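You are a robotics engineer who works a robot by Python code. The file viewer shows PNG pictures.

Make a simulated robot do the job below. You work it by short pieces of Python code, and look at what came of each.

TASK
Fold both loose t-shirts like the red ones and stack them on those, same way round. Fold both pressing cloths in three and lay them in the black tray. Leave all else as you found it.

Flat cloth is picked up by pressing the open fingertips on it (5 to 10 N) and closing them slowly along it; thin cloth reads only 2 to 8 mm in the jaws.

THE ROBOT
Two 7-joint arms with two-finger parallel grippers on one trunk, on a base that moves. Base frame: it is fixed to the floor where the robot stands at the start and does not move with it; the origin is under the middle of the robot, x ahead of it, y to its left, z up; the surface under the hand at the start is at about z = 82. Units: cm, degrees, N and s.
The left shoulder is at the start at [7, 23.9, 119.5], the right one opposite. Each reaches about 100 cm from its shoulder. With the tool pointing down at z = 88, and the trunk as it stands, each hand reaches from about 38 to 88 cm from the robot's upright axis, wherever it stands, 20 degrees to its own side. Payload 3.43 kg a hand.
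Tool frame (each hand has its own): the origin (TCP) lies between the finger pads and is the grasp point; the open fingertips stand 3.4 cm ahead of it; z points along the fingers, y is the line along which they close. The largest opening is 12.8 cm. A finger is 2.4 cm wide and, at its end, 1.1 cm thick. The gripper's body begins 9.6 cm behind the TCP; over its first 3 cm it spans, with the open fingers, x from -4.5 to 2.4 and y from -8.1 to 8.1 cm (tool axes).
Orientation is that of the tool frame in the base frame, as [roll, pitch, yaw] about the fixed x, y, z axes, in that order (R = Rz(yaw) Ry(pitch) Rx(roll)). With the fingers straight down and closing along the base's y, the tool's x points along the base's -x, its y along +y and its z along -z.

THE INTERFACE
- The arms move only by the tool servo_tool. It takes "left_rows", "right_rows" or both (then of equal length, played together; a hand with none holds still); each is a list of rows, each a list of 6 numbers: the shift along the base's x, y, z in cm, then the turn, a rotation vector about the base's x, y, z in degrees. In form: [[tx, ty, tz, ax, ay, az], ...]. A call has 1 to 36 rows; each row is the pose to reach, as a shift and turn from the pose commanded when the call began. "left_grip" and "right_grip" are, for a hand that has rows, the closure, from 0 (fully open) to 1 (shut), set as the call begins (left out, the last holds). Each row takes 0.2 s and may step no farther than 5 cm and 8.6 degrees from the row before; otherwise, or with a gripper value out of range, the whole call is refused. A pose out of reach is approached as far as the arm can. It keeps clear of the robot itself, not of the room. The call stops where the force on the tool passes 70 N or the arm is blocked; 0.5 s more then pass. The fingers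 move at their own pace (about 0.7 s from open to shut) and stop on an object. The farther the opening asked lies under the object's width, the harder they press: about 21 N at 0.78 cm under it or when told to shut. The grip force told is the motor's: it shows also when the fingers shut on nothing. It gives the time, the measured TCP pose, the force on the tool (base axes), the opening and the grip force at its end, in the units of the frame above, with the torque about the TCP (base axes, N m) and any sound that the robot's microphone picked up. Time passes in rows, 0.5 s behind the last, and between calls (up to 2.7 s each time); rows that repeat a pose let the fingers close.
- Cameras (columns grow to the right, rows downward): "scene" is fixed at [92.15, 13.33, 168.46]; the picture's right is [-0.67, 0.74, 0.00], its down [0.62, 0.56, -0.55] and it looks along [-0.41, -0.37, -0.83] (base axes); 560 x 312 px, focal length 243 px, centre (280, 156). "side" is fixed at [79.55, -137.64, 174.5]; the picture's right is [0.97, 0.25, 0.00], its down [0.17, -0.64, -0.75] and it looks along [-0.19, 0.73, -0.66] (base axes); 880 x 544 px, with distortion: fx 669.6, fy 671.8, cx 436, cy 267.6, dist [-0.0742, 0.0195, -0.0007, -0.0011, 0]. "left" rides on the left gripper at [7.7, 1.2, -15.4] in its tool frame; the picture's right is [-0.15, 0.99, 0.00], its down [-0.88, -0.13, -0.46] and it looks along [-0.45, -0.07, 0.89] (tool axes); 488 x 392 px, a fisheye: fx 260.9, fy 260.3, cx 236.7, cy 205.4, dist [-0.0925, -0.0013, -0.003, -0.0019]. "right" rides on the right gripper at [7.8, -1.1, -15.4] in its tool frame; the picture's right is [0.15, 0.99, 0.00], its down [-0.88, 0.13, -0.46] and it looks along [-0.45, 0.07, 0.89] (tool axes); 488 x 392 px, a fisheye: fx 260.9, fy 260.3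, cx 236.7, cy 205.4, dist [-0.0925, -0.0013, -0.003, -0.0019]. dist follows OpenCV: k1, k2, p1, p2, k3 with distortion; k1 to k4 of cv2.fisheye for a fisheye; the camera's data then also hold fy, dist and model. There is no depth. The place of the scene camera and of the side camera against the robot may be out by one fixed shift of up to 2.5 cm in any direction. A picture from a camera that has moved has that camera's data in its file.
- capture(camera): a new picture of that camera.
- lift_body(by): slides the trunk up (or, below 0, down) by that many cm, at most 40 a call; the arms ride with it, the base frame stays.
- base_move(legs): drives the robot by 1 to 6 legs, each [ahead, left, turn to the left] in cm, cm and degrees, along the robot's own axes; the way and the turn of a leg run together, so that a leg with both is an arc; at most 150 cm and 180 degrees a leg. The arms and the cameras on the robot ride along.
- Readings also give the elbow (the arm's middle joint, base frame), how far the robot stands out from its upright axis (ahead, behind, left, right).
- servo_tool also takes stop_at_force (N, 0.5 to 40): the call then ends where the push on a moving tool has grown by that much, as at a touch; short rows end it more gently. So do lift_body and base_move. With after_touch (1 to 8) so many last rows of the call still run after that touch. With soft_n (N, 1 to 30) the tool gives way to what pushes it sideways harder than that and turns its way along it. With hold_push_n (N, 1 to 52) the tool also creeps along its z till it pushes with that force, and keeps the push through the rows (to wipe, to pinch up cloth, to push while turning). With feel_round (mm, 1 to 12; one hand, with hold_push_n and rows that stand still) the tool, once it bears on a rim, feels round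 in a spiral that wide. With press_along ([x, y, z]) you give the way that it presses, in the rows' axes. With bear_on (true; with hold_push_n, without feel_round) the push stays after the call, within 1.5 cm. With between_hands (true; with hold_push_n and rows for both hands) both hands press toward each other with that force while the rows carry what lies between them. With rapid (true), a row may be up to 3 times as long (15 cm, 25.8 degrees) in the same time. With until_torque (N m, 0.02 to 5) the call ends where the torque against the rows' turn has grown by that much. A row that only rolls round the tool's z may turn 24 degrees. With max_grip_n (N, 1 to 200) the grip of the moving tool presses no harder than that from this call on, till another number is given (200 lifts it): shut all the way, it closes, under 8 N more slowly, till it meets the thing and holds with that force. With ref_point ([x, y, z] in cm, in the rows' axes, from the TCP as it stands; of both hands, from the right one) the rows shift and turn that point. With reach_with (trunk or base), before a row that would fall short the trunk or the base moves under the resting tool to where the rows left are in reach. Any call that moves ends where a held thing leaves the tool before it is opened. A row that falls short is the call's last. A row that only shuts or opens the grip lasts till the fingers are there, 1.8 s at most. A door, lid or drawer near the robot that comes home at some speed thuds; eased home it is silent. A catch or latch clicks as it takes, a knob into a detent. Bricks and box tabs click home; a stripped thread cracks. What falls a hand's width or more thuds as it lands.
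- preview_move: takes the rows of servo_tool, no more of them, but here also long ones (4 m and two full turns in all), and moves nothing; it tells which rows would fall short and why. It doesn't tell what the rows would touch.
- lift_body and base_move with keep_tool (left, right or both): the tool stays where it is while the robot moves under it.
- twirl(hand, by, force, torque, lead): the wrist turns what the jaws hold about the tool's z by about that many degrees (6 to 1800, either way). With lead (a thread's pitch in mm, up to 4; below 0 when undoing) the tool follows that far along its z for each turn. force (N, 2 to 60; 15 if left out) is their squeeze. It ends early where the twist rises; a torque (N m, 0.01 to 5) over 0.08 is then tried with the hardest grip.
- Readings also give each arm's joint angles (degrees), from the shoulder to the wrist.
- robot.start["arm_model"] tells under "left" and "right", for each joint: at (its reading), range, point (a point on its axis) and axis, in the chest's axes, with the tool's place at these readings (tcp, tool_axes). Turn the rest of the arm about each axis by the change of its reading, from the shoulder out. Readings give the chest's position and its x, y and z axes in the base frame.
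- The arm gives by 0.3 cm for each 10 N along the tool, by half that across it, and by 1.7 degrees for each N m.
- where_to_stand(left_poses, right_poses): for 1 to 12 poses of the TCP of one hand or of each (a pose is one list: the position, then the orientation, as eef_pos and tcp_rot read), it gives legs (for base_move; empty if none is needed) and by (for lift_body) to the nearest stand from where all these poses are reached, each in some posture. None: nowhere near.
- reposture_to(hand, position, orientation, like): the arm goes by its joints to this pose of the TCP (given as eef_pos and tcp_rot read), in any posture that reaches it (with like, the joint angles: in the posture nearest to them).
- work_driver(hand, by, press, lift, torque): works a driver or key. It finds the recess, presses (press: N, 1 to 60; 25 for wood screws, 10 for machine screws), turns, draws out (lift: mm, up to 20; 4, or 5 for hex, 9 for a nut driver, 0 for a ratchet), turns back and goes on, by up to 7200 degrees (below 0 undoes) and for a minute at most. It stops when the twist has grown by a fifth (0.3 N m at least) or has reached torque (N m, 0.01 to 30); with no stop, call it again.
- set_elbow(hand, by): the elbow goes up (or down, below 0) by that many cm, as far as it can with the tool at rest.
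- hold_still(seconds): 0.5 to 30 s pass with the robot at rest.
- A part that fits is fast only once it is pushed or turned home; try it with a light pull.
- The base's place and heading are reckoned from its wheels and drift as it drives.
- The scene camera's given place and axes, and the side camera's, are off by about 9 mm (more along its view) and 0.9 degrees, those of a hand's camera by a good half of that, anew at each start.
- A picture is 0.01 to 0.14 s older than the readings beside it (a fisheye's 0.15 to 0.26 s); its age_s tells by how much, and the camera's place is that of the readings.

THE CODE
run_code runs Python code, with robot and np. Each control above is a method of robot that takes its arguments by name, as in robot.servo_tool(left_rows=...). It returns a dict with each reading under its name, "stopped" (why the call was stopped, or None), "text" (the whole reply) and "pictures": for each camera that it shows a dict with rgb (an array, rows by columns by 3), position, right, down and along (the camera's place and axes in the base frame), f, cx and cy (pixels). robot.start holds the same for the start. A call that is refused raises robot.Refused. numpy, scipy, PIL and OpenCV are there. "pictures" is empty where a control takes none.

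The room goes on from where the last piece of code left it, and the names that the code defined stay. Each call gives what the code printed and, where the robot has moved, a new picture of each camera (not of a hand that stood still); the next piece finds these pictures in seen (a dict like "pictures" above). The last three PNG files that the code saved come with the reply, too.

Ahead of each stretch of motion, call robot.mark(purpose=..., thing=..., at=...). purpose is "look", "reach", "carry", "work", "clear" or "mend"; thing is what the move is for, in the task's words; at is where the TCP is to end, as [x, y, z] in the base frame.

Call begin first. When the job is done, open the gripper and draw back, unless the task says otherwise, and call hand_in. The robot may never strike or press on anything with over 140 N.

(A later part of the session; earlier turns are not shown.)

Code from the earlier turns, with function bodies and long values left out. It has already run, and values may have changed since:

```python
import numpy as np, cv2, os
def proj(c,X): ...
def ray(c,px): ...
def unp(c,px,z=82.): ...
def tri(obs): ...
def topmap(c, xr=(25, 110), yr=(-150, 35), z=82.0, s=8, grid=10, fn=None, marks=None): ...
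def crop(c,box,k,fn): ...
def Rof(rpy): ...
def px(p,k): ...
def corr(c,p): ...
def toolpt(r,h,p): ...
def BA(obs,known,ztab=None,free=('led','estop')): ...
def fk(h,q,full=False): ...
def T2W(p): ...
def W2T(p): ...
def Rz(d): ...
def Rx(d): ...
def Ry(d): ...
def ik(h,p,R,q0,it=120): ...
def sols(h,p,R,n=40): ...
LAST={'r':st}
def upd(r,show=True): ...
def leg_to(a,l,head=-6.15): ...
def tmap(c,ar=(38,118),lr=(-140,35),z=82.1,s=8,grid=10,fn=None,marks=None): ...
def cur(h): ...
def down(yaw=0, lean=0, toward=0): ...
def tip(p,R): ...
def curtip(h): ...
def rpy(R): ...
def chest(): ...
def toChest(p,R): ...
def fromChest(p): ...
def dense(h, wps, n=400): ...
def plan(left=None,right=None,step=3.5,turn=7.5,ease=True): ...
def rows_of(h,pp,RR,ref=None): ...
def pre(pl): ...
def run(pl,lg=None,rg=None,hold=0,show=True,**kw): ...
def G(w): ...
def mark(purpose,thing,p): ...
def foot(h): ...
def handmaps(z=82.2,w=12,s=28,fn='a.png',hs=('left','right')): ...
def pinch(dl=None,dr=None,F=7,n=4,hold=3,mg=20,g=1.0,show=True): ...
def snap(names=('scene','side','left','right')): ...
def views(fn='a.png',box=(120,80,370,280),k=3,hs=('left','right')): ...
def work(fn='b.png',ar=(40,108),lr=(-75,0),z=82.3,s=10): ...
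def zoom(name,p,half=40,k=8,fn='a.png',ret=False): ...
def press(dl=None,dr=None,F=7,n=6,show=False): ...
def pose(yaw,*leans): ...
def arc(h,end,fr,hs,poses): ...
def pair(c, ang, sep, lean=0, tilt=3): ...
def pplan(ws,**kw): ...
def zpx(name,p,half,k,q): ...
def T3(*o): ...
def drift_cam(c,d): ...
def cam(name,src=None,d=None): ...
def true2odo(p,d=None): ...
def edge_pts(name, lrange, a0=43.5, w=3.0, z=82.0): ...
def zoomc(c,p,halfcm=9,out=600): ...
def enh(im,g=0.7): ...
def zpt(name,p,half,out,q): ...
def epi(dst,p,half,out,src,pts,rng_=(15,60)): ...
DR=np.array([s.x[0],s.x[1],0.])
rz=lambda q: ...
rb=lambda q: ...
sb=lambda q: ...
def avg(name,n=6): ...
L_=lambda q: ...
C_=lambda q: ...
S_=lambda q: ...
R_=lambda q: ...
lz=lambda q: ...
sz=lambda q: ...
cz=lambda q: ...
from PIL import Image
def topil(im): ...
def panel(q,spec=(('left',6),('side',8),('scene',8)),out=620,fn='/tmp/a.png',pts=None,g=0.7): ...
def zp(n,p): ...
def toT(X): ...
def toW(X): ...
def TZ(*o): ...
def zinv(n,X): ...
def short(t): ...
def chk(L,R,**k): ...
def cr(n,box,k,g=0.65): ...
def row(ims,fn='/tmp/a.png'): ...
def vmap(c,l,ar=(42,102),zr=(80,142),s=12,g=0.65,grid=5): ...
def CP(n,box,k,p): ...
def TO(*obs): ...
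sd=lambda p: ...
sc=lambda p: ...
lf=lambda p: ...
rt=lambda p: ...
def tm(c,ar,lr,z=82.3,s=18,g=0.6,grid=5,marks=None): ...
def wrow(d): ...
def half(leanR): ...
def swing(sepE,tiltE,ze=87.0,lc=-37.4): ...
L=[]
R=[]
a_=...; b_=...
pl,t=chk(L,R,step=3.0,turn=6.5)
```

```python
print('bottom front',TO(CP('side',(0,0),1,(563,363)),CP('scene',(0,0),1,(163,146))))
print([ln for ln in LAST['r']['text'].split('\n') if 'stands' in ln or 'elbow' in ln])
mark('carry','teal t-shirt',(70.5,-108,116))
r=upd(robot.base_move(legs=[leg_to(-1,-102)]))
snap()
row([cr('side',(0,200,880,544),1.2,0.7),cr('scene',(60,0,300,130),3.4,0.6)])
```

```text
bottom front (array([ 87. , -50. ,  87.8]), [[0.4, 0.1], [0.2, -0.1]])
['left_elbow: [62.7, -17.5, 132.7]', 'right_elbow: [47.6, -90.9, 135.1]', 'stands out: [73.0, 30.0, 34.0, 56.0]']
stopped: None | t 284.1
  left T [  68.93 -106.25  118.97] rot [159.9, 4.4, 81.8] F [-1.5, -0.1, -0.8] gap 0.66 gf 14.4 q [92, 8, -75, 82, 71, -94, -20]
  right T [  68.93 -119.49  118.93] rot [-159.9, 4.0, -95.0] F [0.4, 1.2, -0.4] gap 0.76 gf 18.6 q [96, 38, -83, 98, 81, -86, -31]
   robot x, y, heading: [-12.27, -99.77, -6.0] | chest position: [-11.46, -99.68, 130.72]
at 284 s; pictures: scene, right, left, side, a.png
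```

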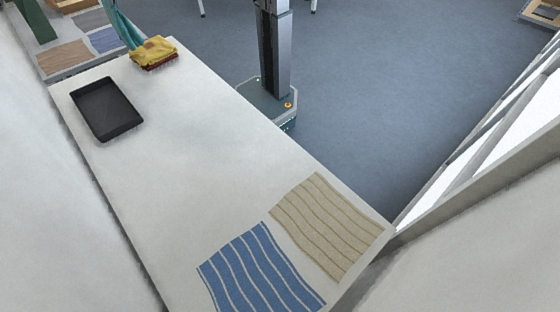

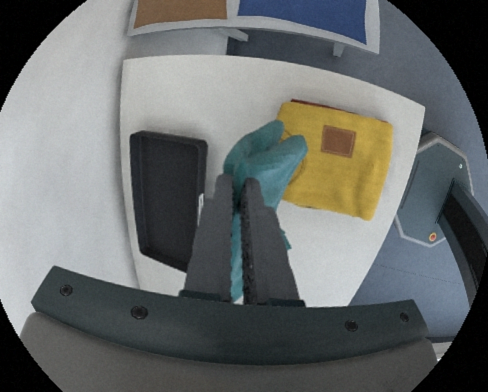

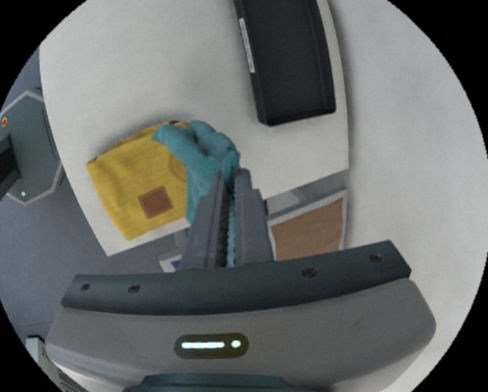

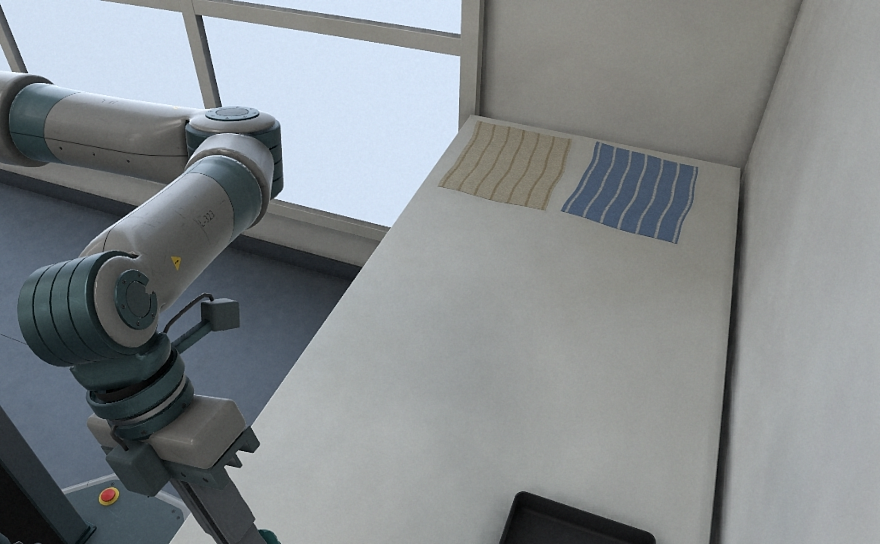

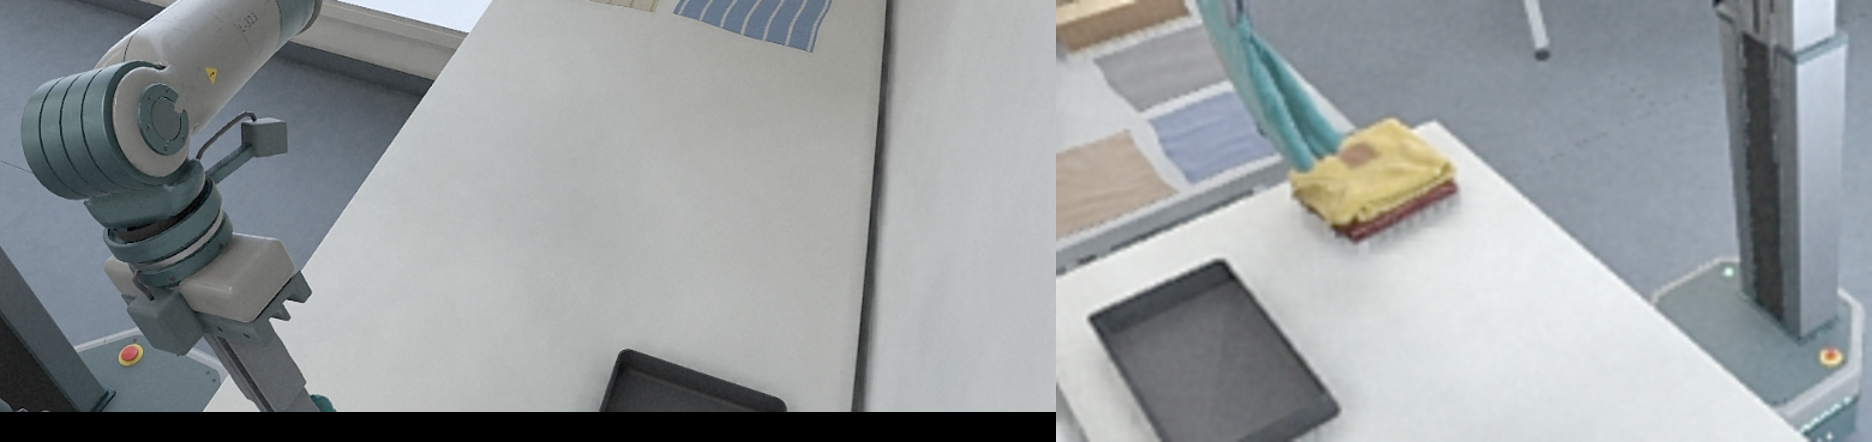

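```python
avg('left',5); avg('right',5); avg('scene',6)
row([tm(cam('left'),(40,84),(-136,-96),z=86.6,s=18,g=0.7),tm(cam('right'),(40,84),(-136,-96),z=86.6,s=18,g=0.7)],'/tmp/a.png')
row([cr('left',(70,100,290,270),4,0.6),cr('right',(200,85,420,255),4,0.6)],'/tmp/b.png')
row([tm(cam('left'),(78,114),(-118,-68),z=82,s=14,g=0.5),tm(cam('right'),(78,114),(-118,-68),z=82,s=14,g=0.5)],'/tmp/c.png')
```

```text
at 285 s; pictures: a.png, b.png, c.png
```

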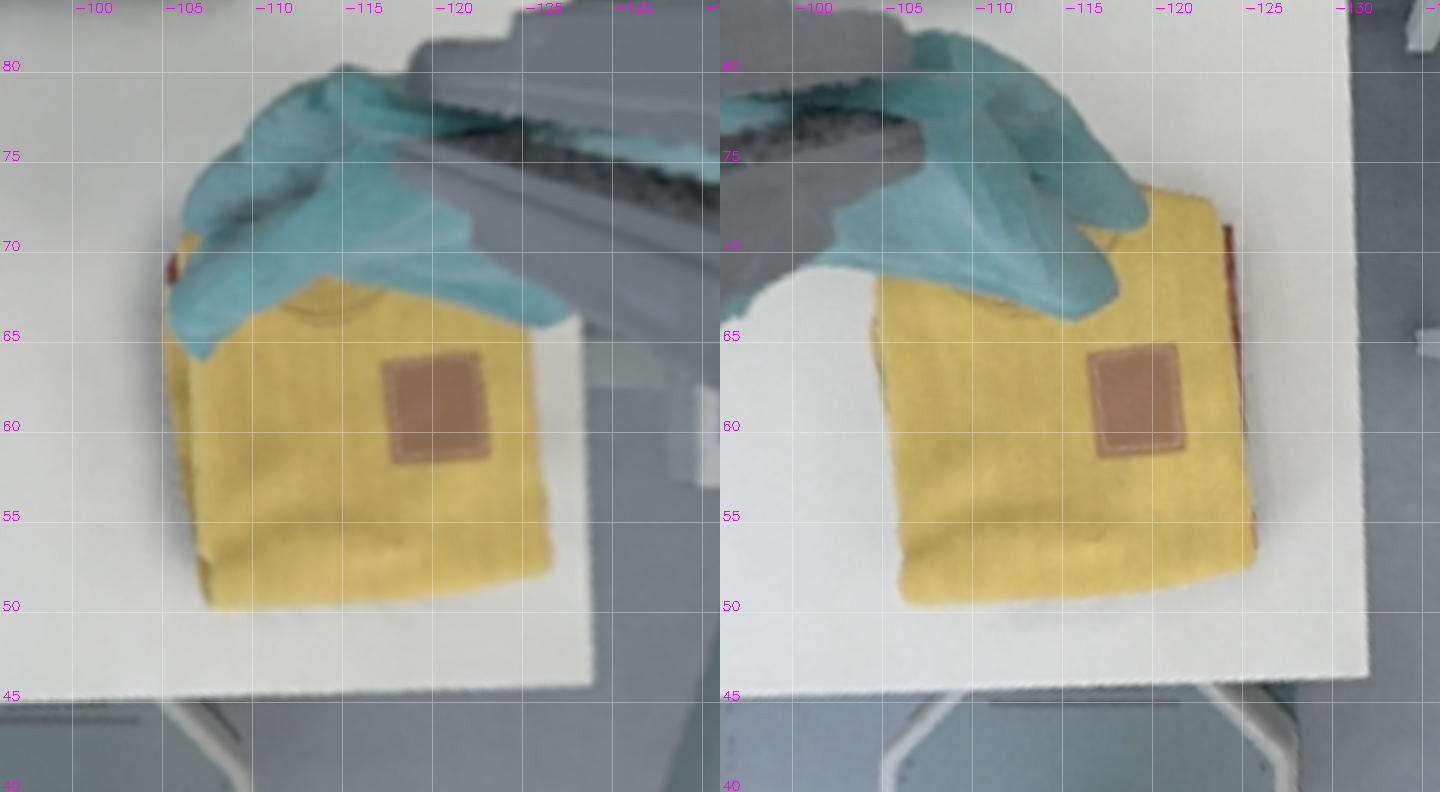

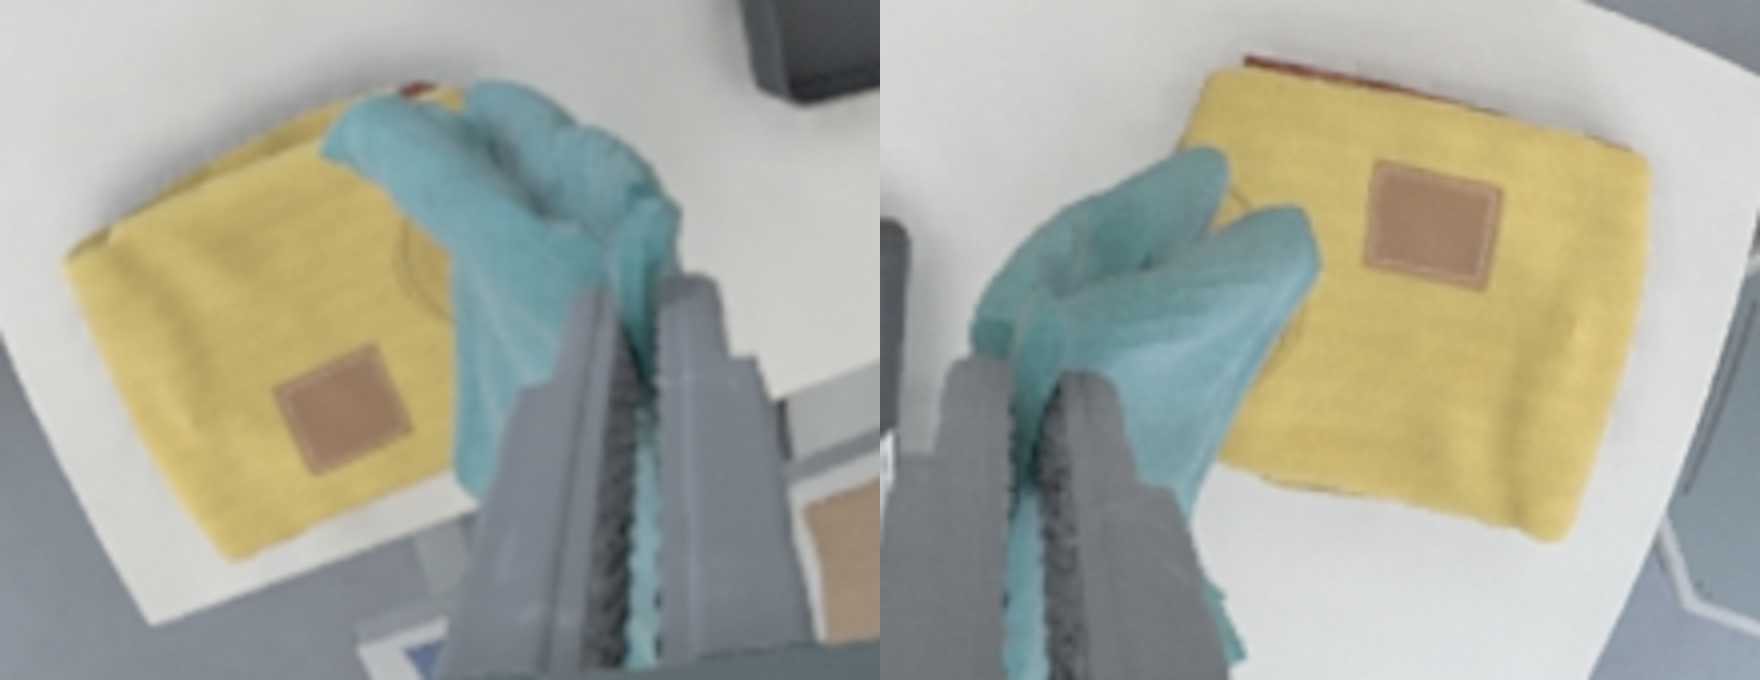

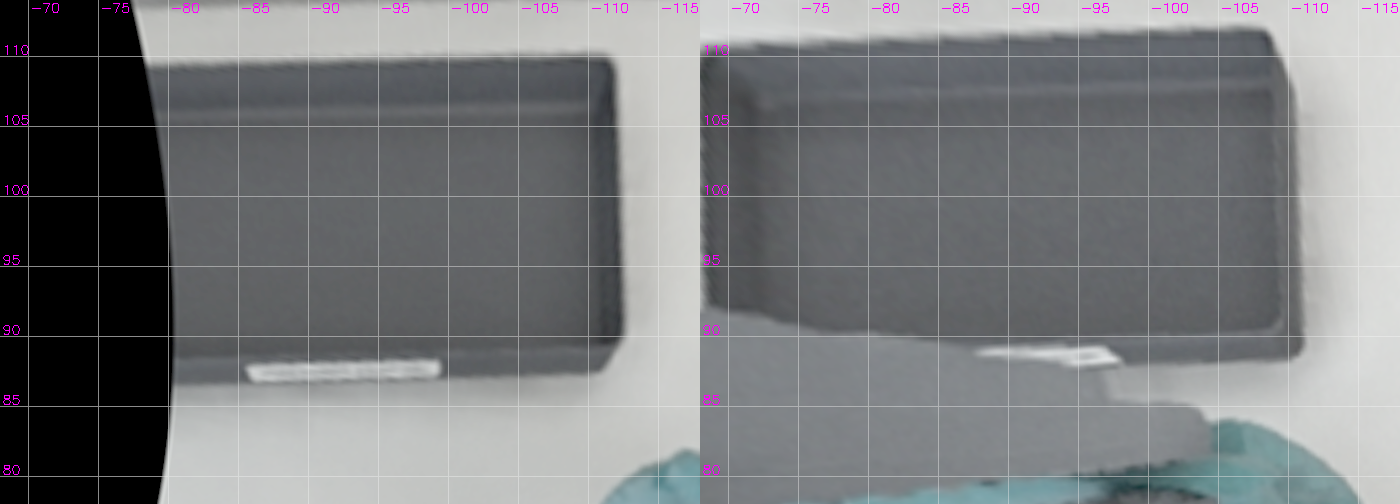

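```python
lf=lambda p:CP('left',(70,100),4,p); rt=lambda p:CP('right',(200,85),4,(p[0]-880,p[1]))
print('pocket',TO(lf((374,343)),rt((1366,266))),TO(lf((275,387)),rt((1486,290))),TO(lf((315,476)),rt((1503,188))),TO(lf((411,431)),rt((1377,160))))
print('fold L',TO(lf((67,258)),rt((1557,540))),'fold R',TO(lf((233,561)),rt((1646,155))))
print('hem R',TO(lf((462,490)),rt((1320,255))),'hem L',TO(lf((324,150)),rt((1240,655))))
print('table corner',TO(lf((152,626)),CP('right',(0,0),1,(425,108))))
print(curtip('left')[0],curtip('right')[0])
```

```text
pocket (array([  64.1, -116.7,   87.8]), [[0.7, -0.2], [0.8, 0.3]]) (array([  58.6, -117.3,   87.6]), [[0.2, -0.1], [0.3, 0.1]]) (array([  59.1, -122.2,   88.6]), [[0.6, -0.3], [0.7, 0.3]]) (array([  64.6, -121.6,   88.4]), [[1.2, -0.4], [1.4, 0.5]])
fold L (array([  51.2, -107.2,   88.6]), [[0.7, -0.3], [0.6, 0.3]]) fold R (array([  52.9, -125.9,   87.7]), [[0.4, -0.2], [0.5, 0.2]])
hem R (array([  65.9, -119.4,   98.5]), [[0.9, -0.3], [1.1, 0.3]]) hem L (array([  64.6, -104.2,  100.4]), [[1.0, -0.3], [0.8, 0.3]])
table corner (array([  44.2, -132.1,   81.9]), [[0.4, -0.2], [0.5, 0.2]])
[  70.08805567 -106.5335693   115.78648987] [  70.0919581  -119.24717017  115.74485734]
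at 285 s; pictures: none, as the robot has not moved
```

```python
F0=np.array([51.4,-116.5,88.1]); u=np.array([np.cos(np.radians(5.8)),np.sin(np.radians(5.8)),0])
L=[];R=[]
for s_,h_,ln_ in ((24.0,21.5,28),(21,17.4,34),(16,15.0,40),(10.4,10.8,45),(5.7,6.3,50),(2.8,3.5,52)):
    a_,b_=pair(F0+s_*u+[0,0,h_],95.8,12.6,ln_,4.5); L.append(a_); R.append(b_)
pl,t=chk(L,R,step=2.2,turn=5); print(t)
if t=='OK':
    mark('carry','teal t-shirt',L[-1][0])
    r=run(pl)
snap(); avg('left',4); avg('right',4); avg('scene',6)
row([cr('left',(120,40,450,290),2.8,0.6),cr('right',(40,40,370,290),2.8,0.6)],'/tmp/b.png')
row([tm(cam('left'),(42,80),(-134,-98),z=89.5,s=18,g=0.7),tm(cam('right'),(42,80),(-134,-98),z=89.5,s=18,g=0.7),cr('scene',(115,10,195,85),9,0.6)],'/tmp/a.png')
```

```text
OK
stopped: None | t 290.2
  left T [  50.85 -109.88   93.61] rot [128.0, 2.8, 86.1] F [-2.7, -0.1, -1.1] gap 0.65 gf 13.6 q [68, 0, -108, 113, 16, -107, 27]
  right T [  52.27 -122.98   93.62] rot [-127.9, 2.8, -86.9] F [1.2, 2.4, -0.8] gap 0.73 gf 18.5 q [54, 58, -94, 136, -1, -69, -1]
   left joints allow a turn about the tool's z of: [240.0, -190.0] | right joints allow a turn about the tool's z of: [280.0, -200.0] | robot x, y, heading: [-12.27, -99.76, -5.9] | chest position: [-11.62, -99.67, 130.71]
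at 290 s; pictures: scene, right, left, side, b.png
```

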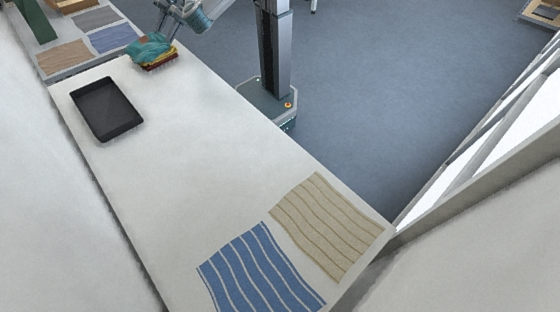

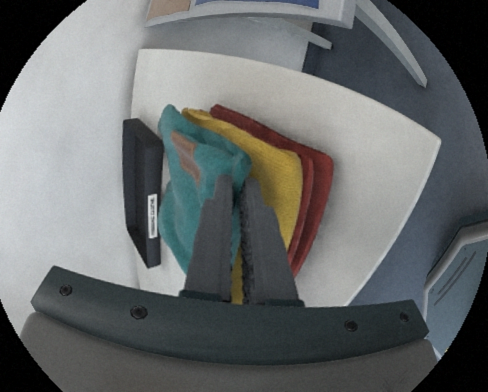

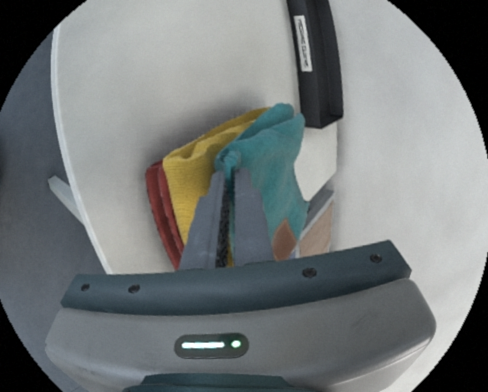

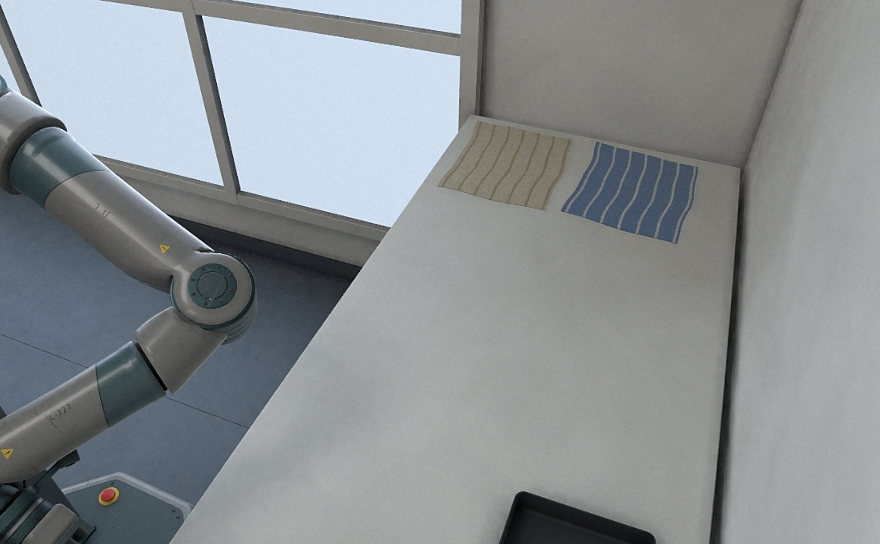

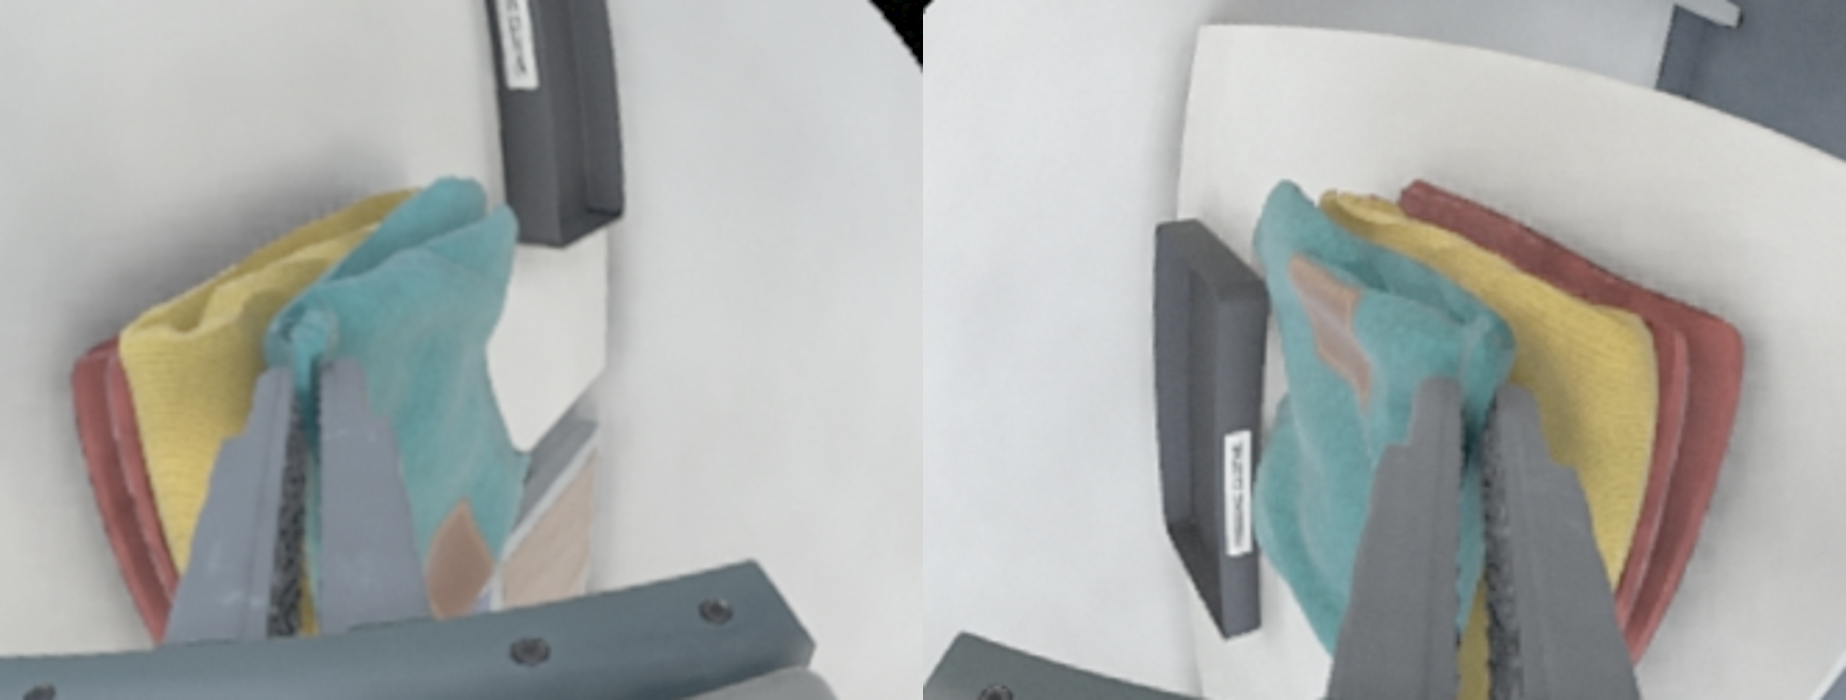

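View /tmp/a.png

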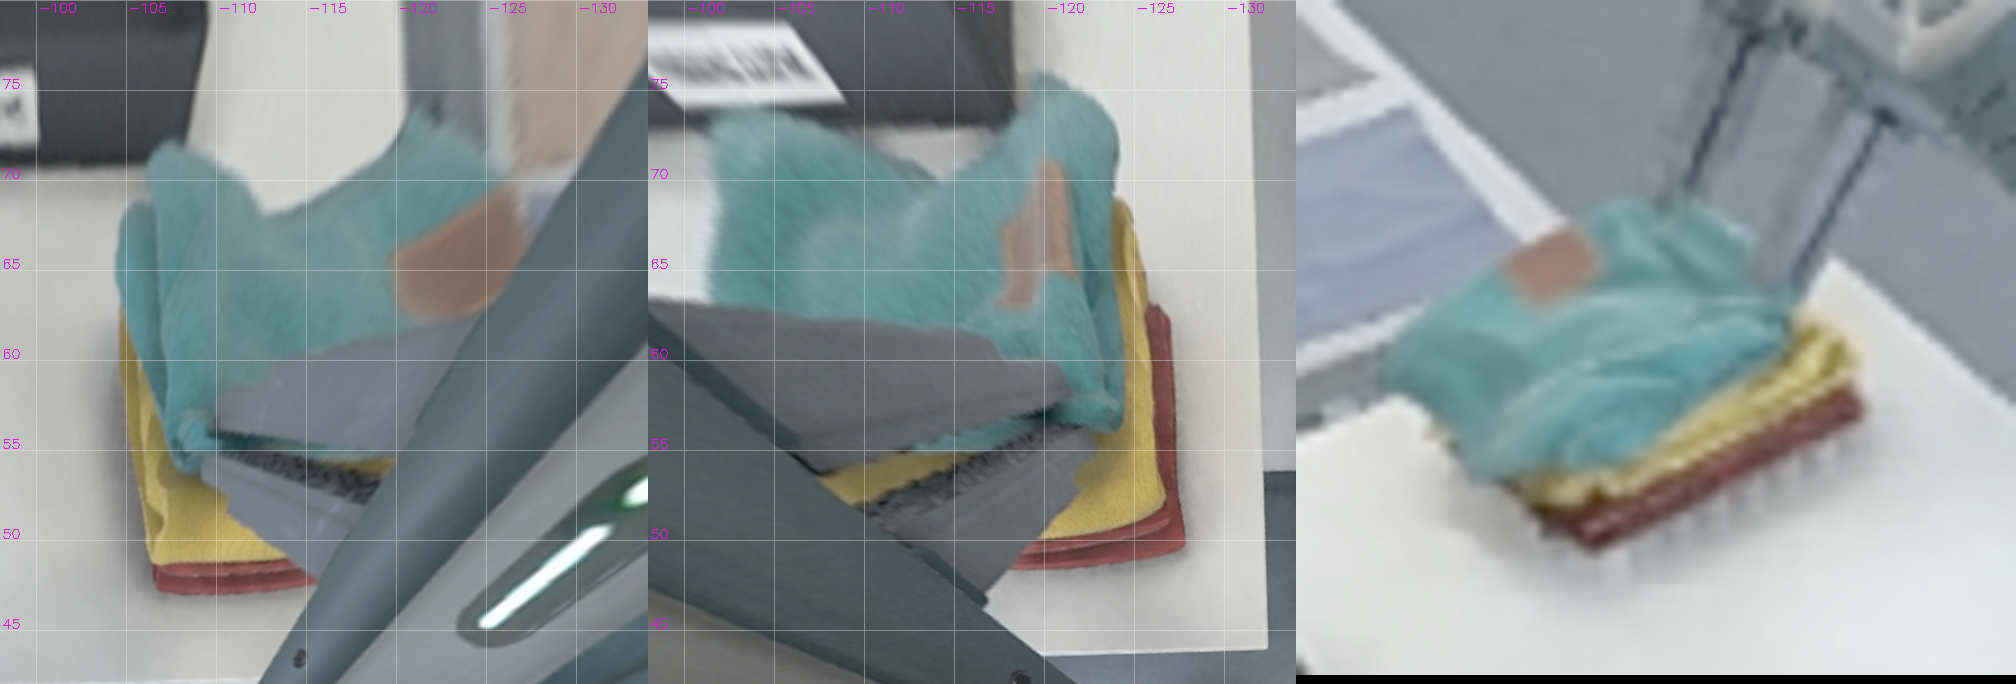

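```python
print(DR)
c0=cam('scene',None,np.zeros(3))
pc=np.array([115+(1832-1296+.5)/9-.5,10+(257+.5)/9-.5])
X=toT(np.array(unp(c0,pc,82.0))); print('table corner by scene',X)
DRs=np.array([44.2,-132.1,82])-X; print(DRs)
def tm(c,ar,lr,z=82.3,s=18,g=0.6,grid=5,marks=None):
    im=tmap(c,ar=ar,lr=lr,z=z,s=s,grid=grid,fn=None,marks=marks)
    a=np.asarray(im).astype(float)/255.
    return Image.fromarray((255*a**g).astype(np.uint8))
def shifted(c,d):
    c=dict(c); c['position']=np.array(c['position'])+toW(np.array(d,float))-toW(np.zeros(3)); return c
cS=shifted(c0,DRs)
row([tm(cS,(44,82),(-132,-100),z=z,s=16,g=0.7) for z in (83,86.5,90.0)],'/tmp/a.png')
```

```text
[-0.11916577  1.88570208  0.        ]
table corner by scene [  42.82469386 -129.13598422   82.        ]
[ 1.37530614 -2.96401578  0.        ]
at 290 s; pictures: a.png
```

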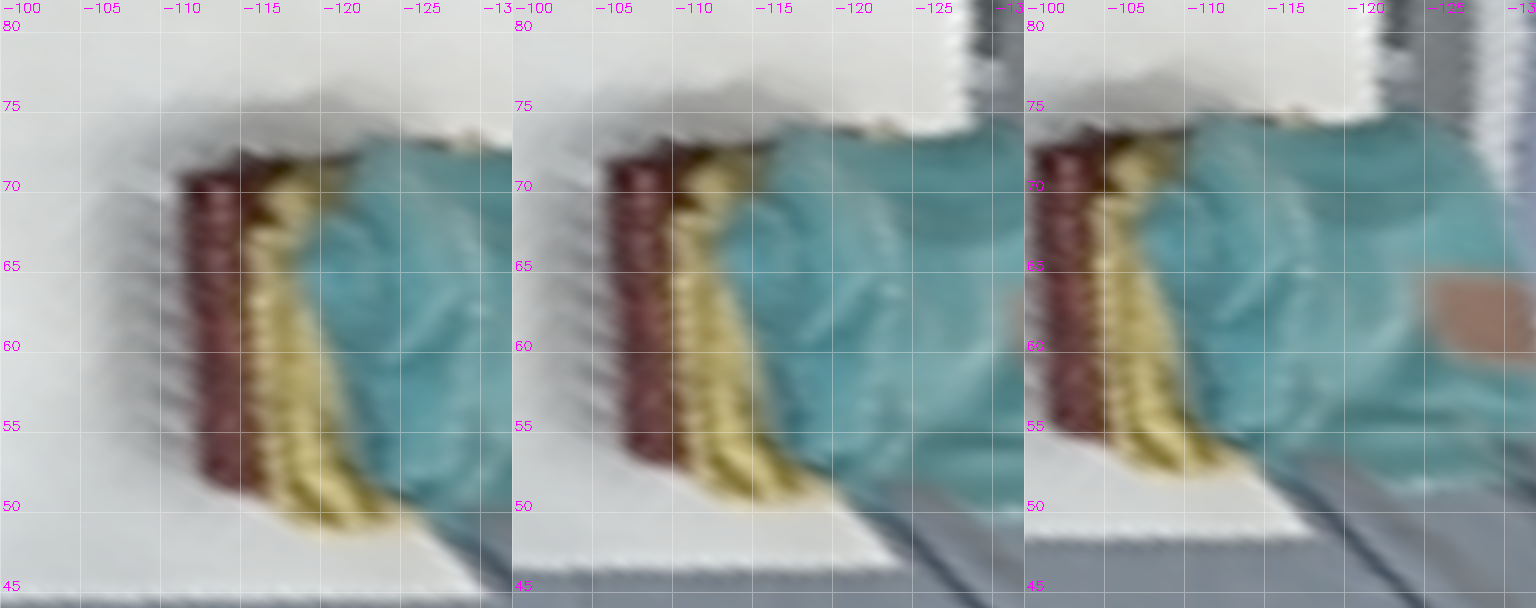

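```python
L=[];R=[]
for s_,h_,ln_,sep in ((2.3,3.7,52,12.6),(0,5.3,50,12.6),(-3,9,42,13.5),(-3,16,28,18)):
    a_,b_=pair(F0+s_*u+[0,0,h_],95.8,sep,ln_,4.5); L.append(a_); R.append(b_)
pl,t=chk(L,R,step=1.8,turn=5); print(t)
if t=='OK':
    mark('clear','teal t-shirt',L[-1][0])
    r=run(pl,lg=G(2.4),rg=G(2.4))
snap(); avg('left',4); avg('right',4); avg('scene',6)
row([cr('left',(150,40,450,290),3,0.6),cr('right',(40,40,340,290),3,0.6)],'/tmp/b.png')
row([tm(cam('left'),(42,80),(-134,-98),z=91,s=17,g=0.7),tm(cam('right'),(42,80),(-134,-98),z=91,s=17,g=0.7),cr('scene',(115,10,195,85),8.6,0.6)],'/tmp/a.png')
```

```text
[('right', 'row 4, 5, 6, 7, 8, 9, 10, 11, 12', 'row 4: joint 4 at its end (1 is at the shoulder)', '0.6', '1.0')]
at 290 s; pictures: scene, side, b.png, a.png
```

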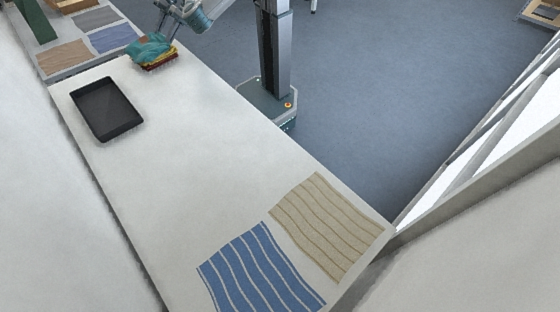

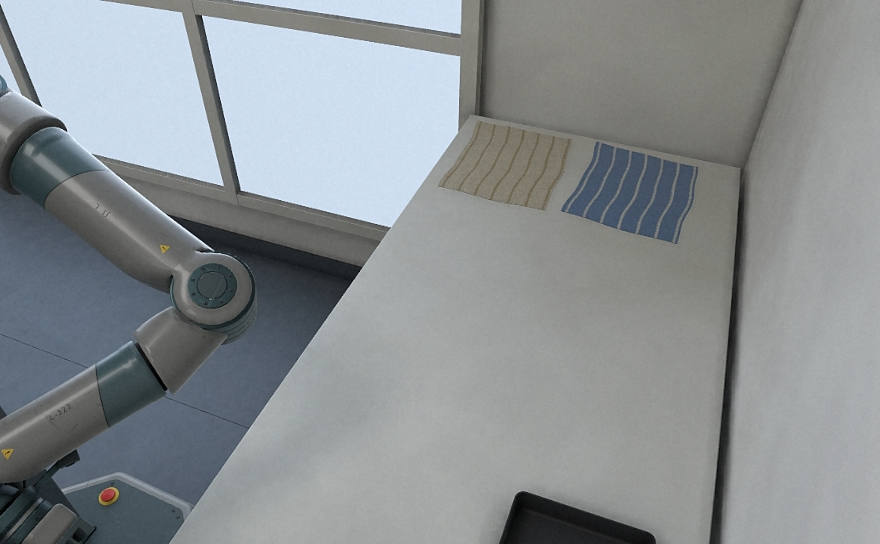

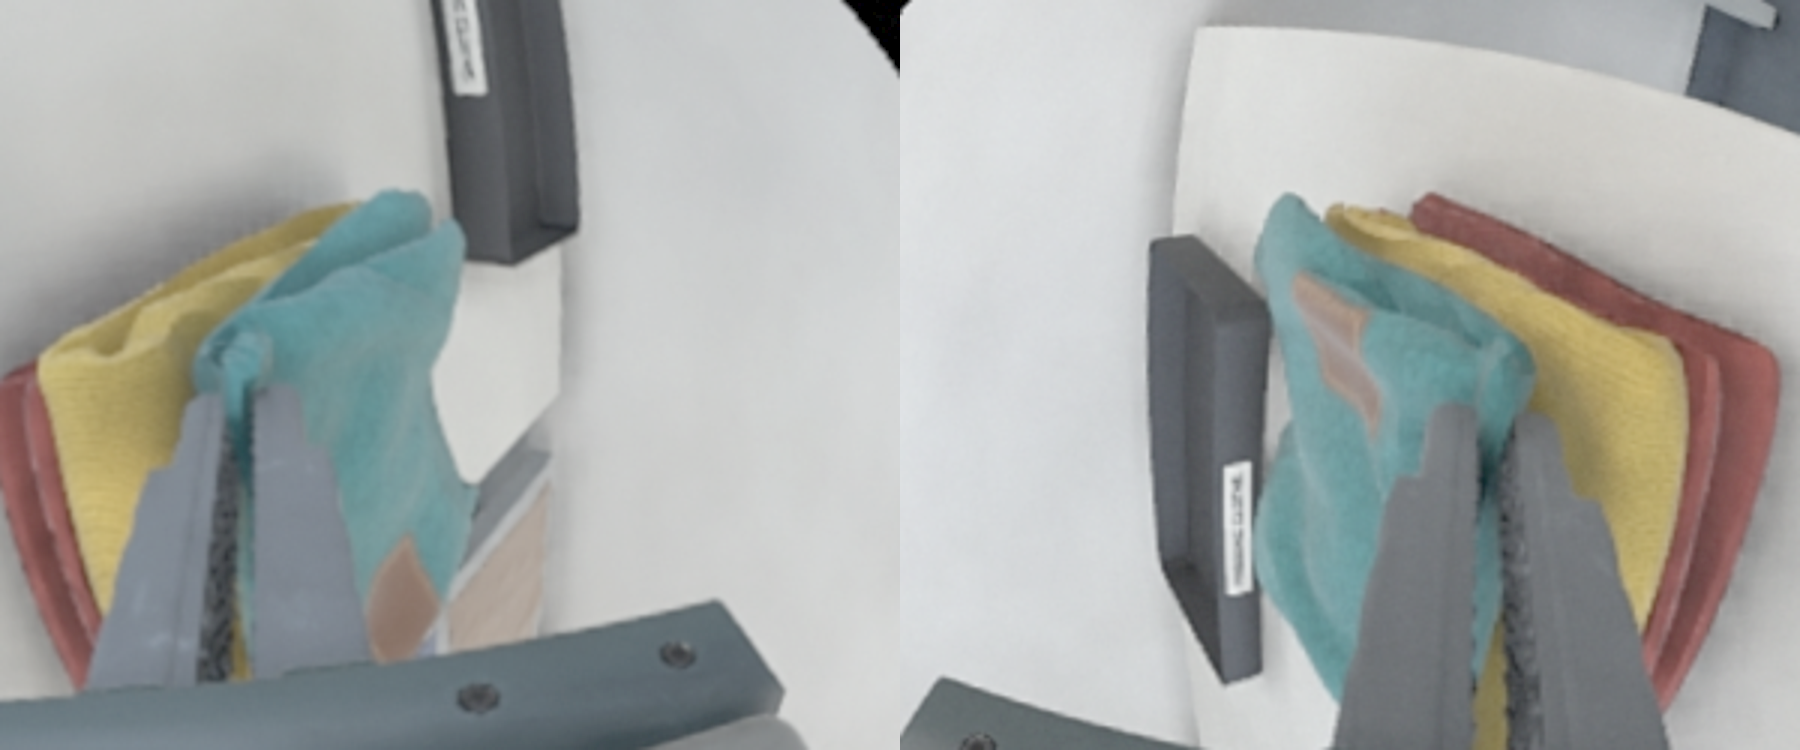

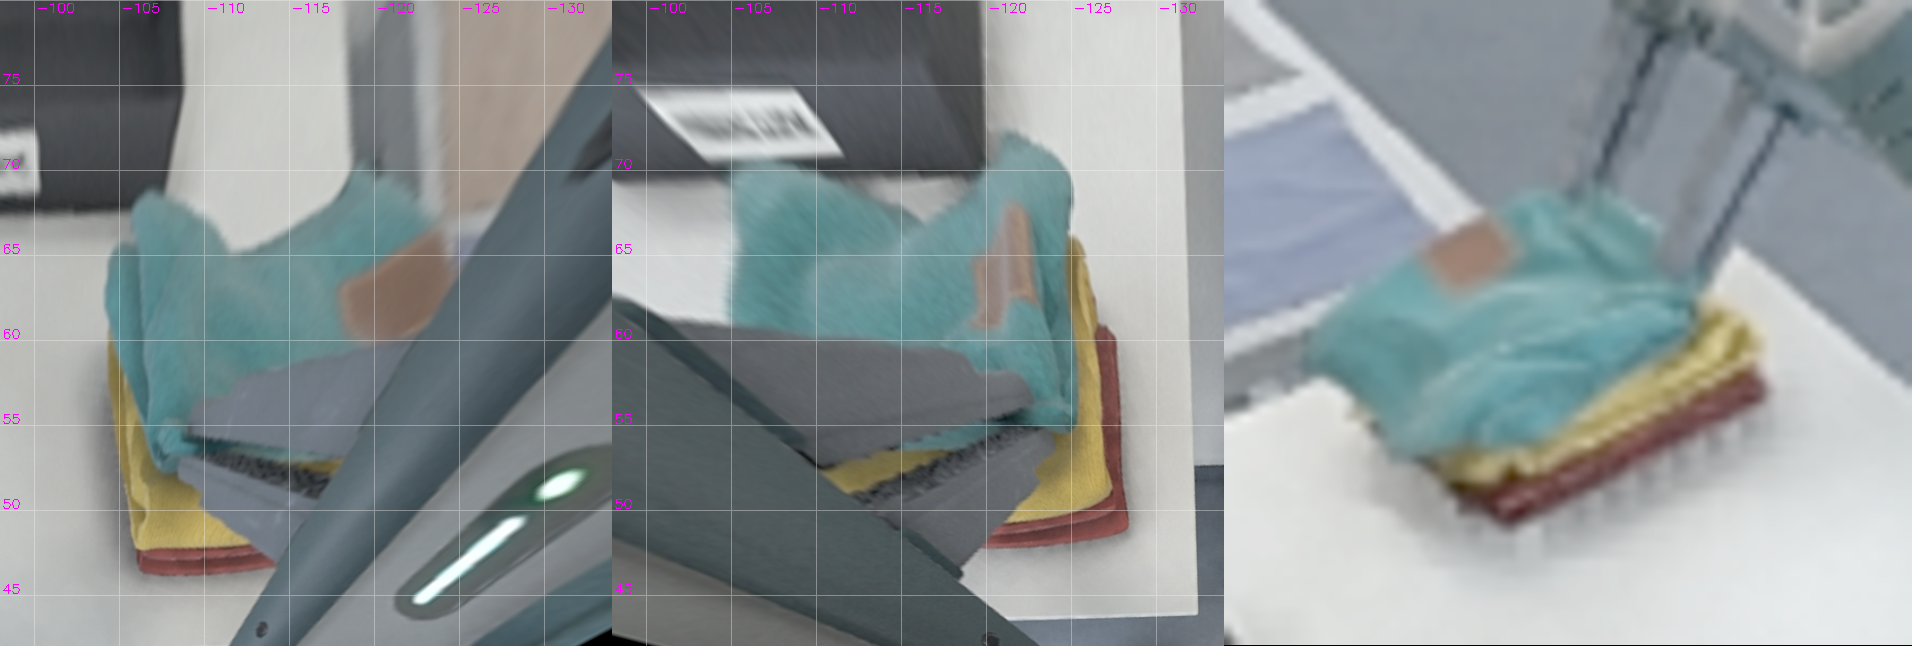

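```python
a0,b0=pair(F0+1.6*u+[0,0,3.3],95.8,12.6,47,4.5)
L=[];R=[]
for s_,h_,ln_,sep in ((1.1,3.5,46,12.6),(-0.9,4.9,41,12.6),(-2.6,8.5,31,13.5),(-1,17,14,18)):
    a_,b_=pair(F0+s_*u+[0,0,h_],95.8,sep,ln_,4.5); L.append(a_); R.append(b_)
pl,t=chk([a0]+L,[b0]+R,step=1.8,turn=5); print(t)
if t=='OK':
    pl,t=chk([a0],[b0],step=0.8,turn=3); r=run(pl,show=False)
    mark('clear','teal t-shirt',L[-1][0])
    pl,t=chk(L,R,step=1.8,turn=5); print(t)
    r=run(pl,lg=G(2.4),rg=G(2.4))
    snap(); avg('left',4); avg('right',4); avg('scene',6)
    row([tm(cam('left'),(42,80),(-134,-98),z=91,s=17,g=0.7),tm(cam('right'),(42,80),(-134,-98),z=91,s=17,g=0.7),cr('scene',(115,10,195,85),8.6,0.6)],'/tmp/a.png')
```

```text
OK
OK
stopped: None | t 294.1
  left T [  48.62 -107.48  108.4 ] rot [165.9, 4.2, 88.5] F [-0.7, 0.2, -0.4] gap 2.44 gf 0.1 q [84, 8, -82, 115, 73, -100, 19]
  right T [  50.52 -125.92  108.41] rot [-166.0, 4.5, -88.9] F [-0.1, 0.7, -0.6] gap 2.43 gf 0.2 q [88, 59, -85, 130, 80, -83, -25]
   left joints allow a turn about the tool's z of: [190.0, -160.0] | right joints allow a turn about the tool's z of: [200.0, -140.0] | robot x, y, heading: [-12.27, -99.76, -5.9] | chest position: [-11.57, -99.65, 130.09]
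at 294 s; pictures: scene, right, left, side, a.png
```

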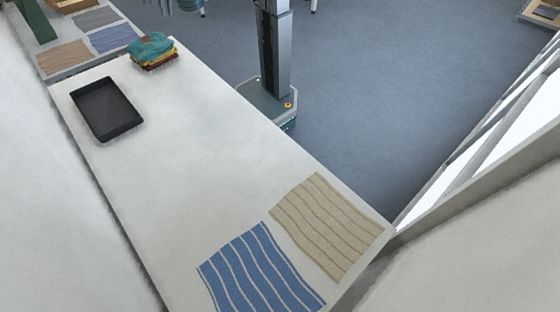

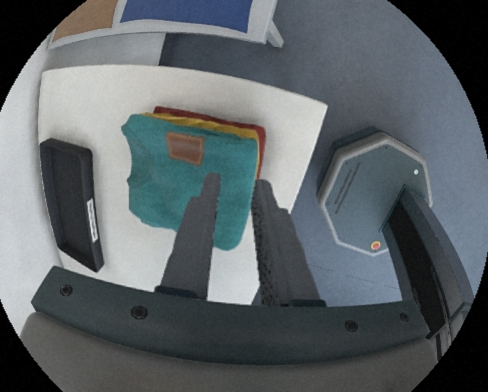

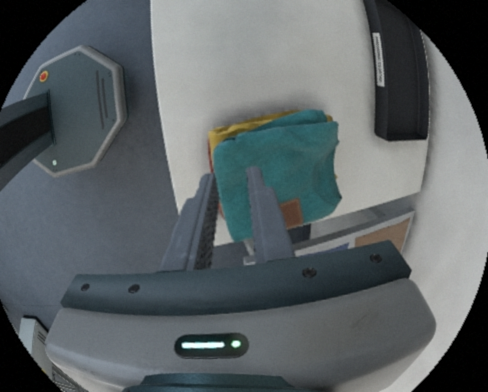

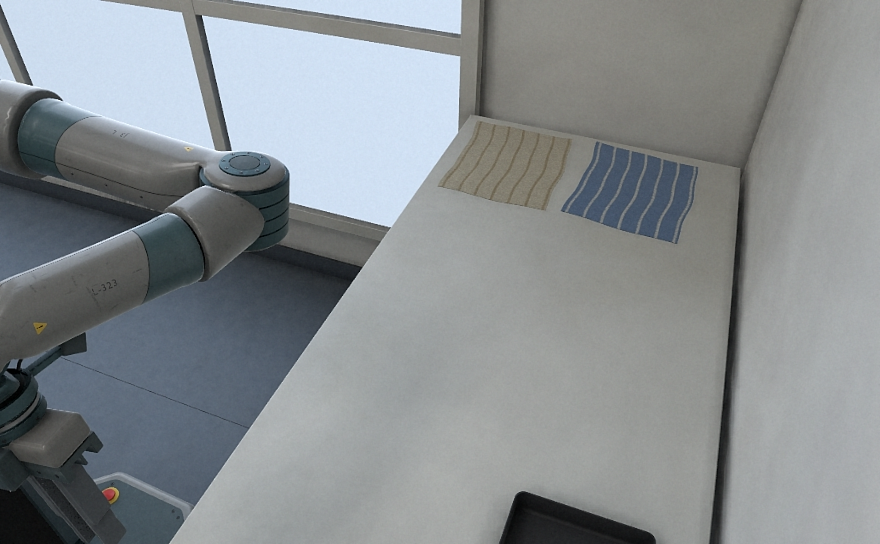

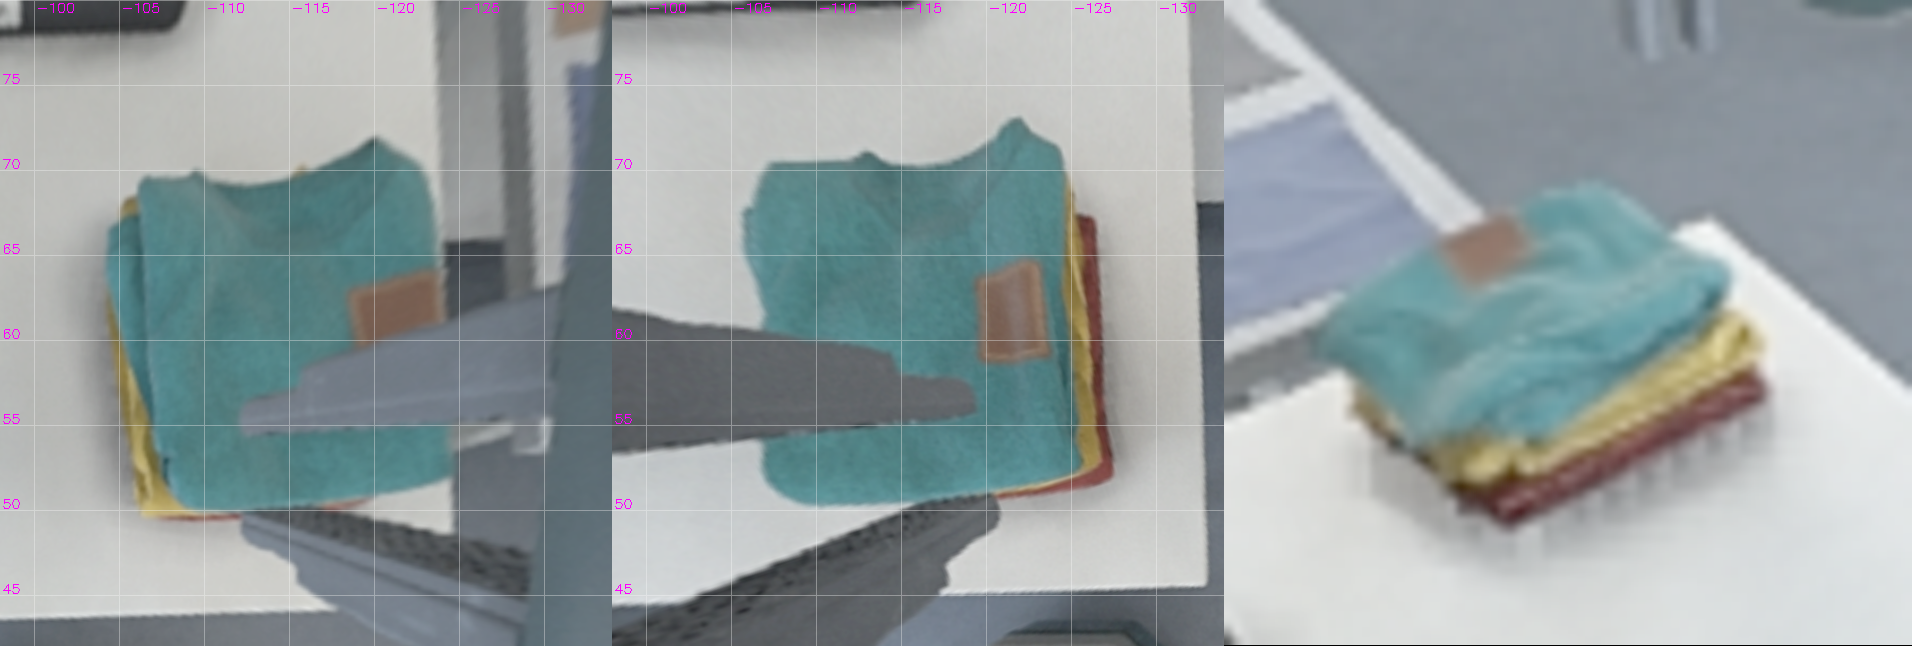

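```python
avg('side',8); avg('scene',8)
Z0=np.zeros(3)
cS=cam('scene',None,Z0); cD=cam('side',None,Z0)
row([tm(cS,(80,114),(-122,-66),z=82.3,s=14,g=0.45),tm(cS,(80,114),(-122,-66),z=86.5,s=14,g=0.45)],'/tmp/a.png')
row([tm(cS,(40,110),(-10,36),z=82.1,s=14,g=0.8),tm(cD,(40,110),(-10,36),z=82.1,s=14,g=0.8)],'/tmp/b.png')
for q in ([82,21,-114,126,67,-74,110],[95,22,-126,97,91,-56,-23],[34,51,-54,109,88,-55,36],[72,12,-85,76,77,-88,-109]):
    o=fk('left',np.array(q,float),True)
    print([np.round(x,1).tolist() if np.ndim(x)==1 else np.round(x,1).shape for x in o] if isinstance(o,tuple) else o)
print([ln for ln in LAST['r']['text'].split('\n') if 'stands' in ln or 'elbow' in ln or 'angles' in ln])
```

```text
[[39.5, 5.8, -41.3], (3, 3), (7, 3), (7, 3)]
[[58.6, 12.1, -40.8], (3, 3), (7, 3), (7, 3)]
[[51.0, 16.2, -41.7], (3, 3), (7, 3), (7, 3)]
[[63.2, 0.7, -39.0], (3, 3), (7, 3), (7, 3)]
['left_joint angles: [84.2, 8.1, -81.8, 114.9, 72.7, -99.8, 18.8]', 'left_elbow: [40.2, -78.0, 126.3]', 'right_joint angles: [88.1, 58.9, -85.1, 130.1, 80.4, -83.0, -25.1]', 'right_elbow: [13.4, -161.4, 129.6]', 'stands out: [57.0, 30.0, 34.0, 66.0]']
at 294 s; pictures: a.png, b.png
```

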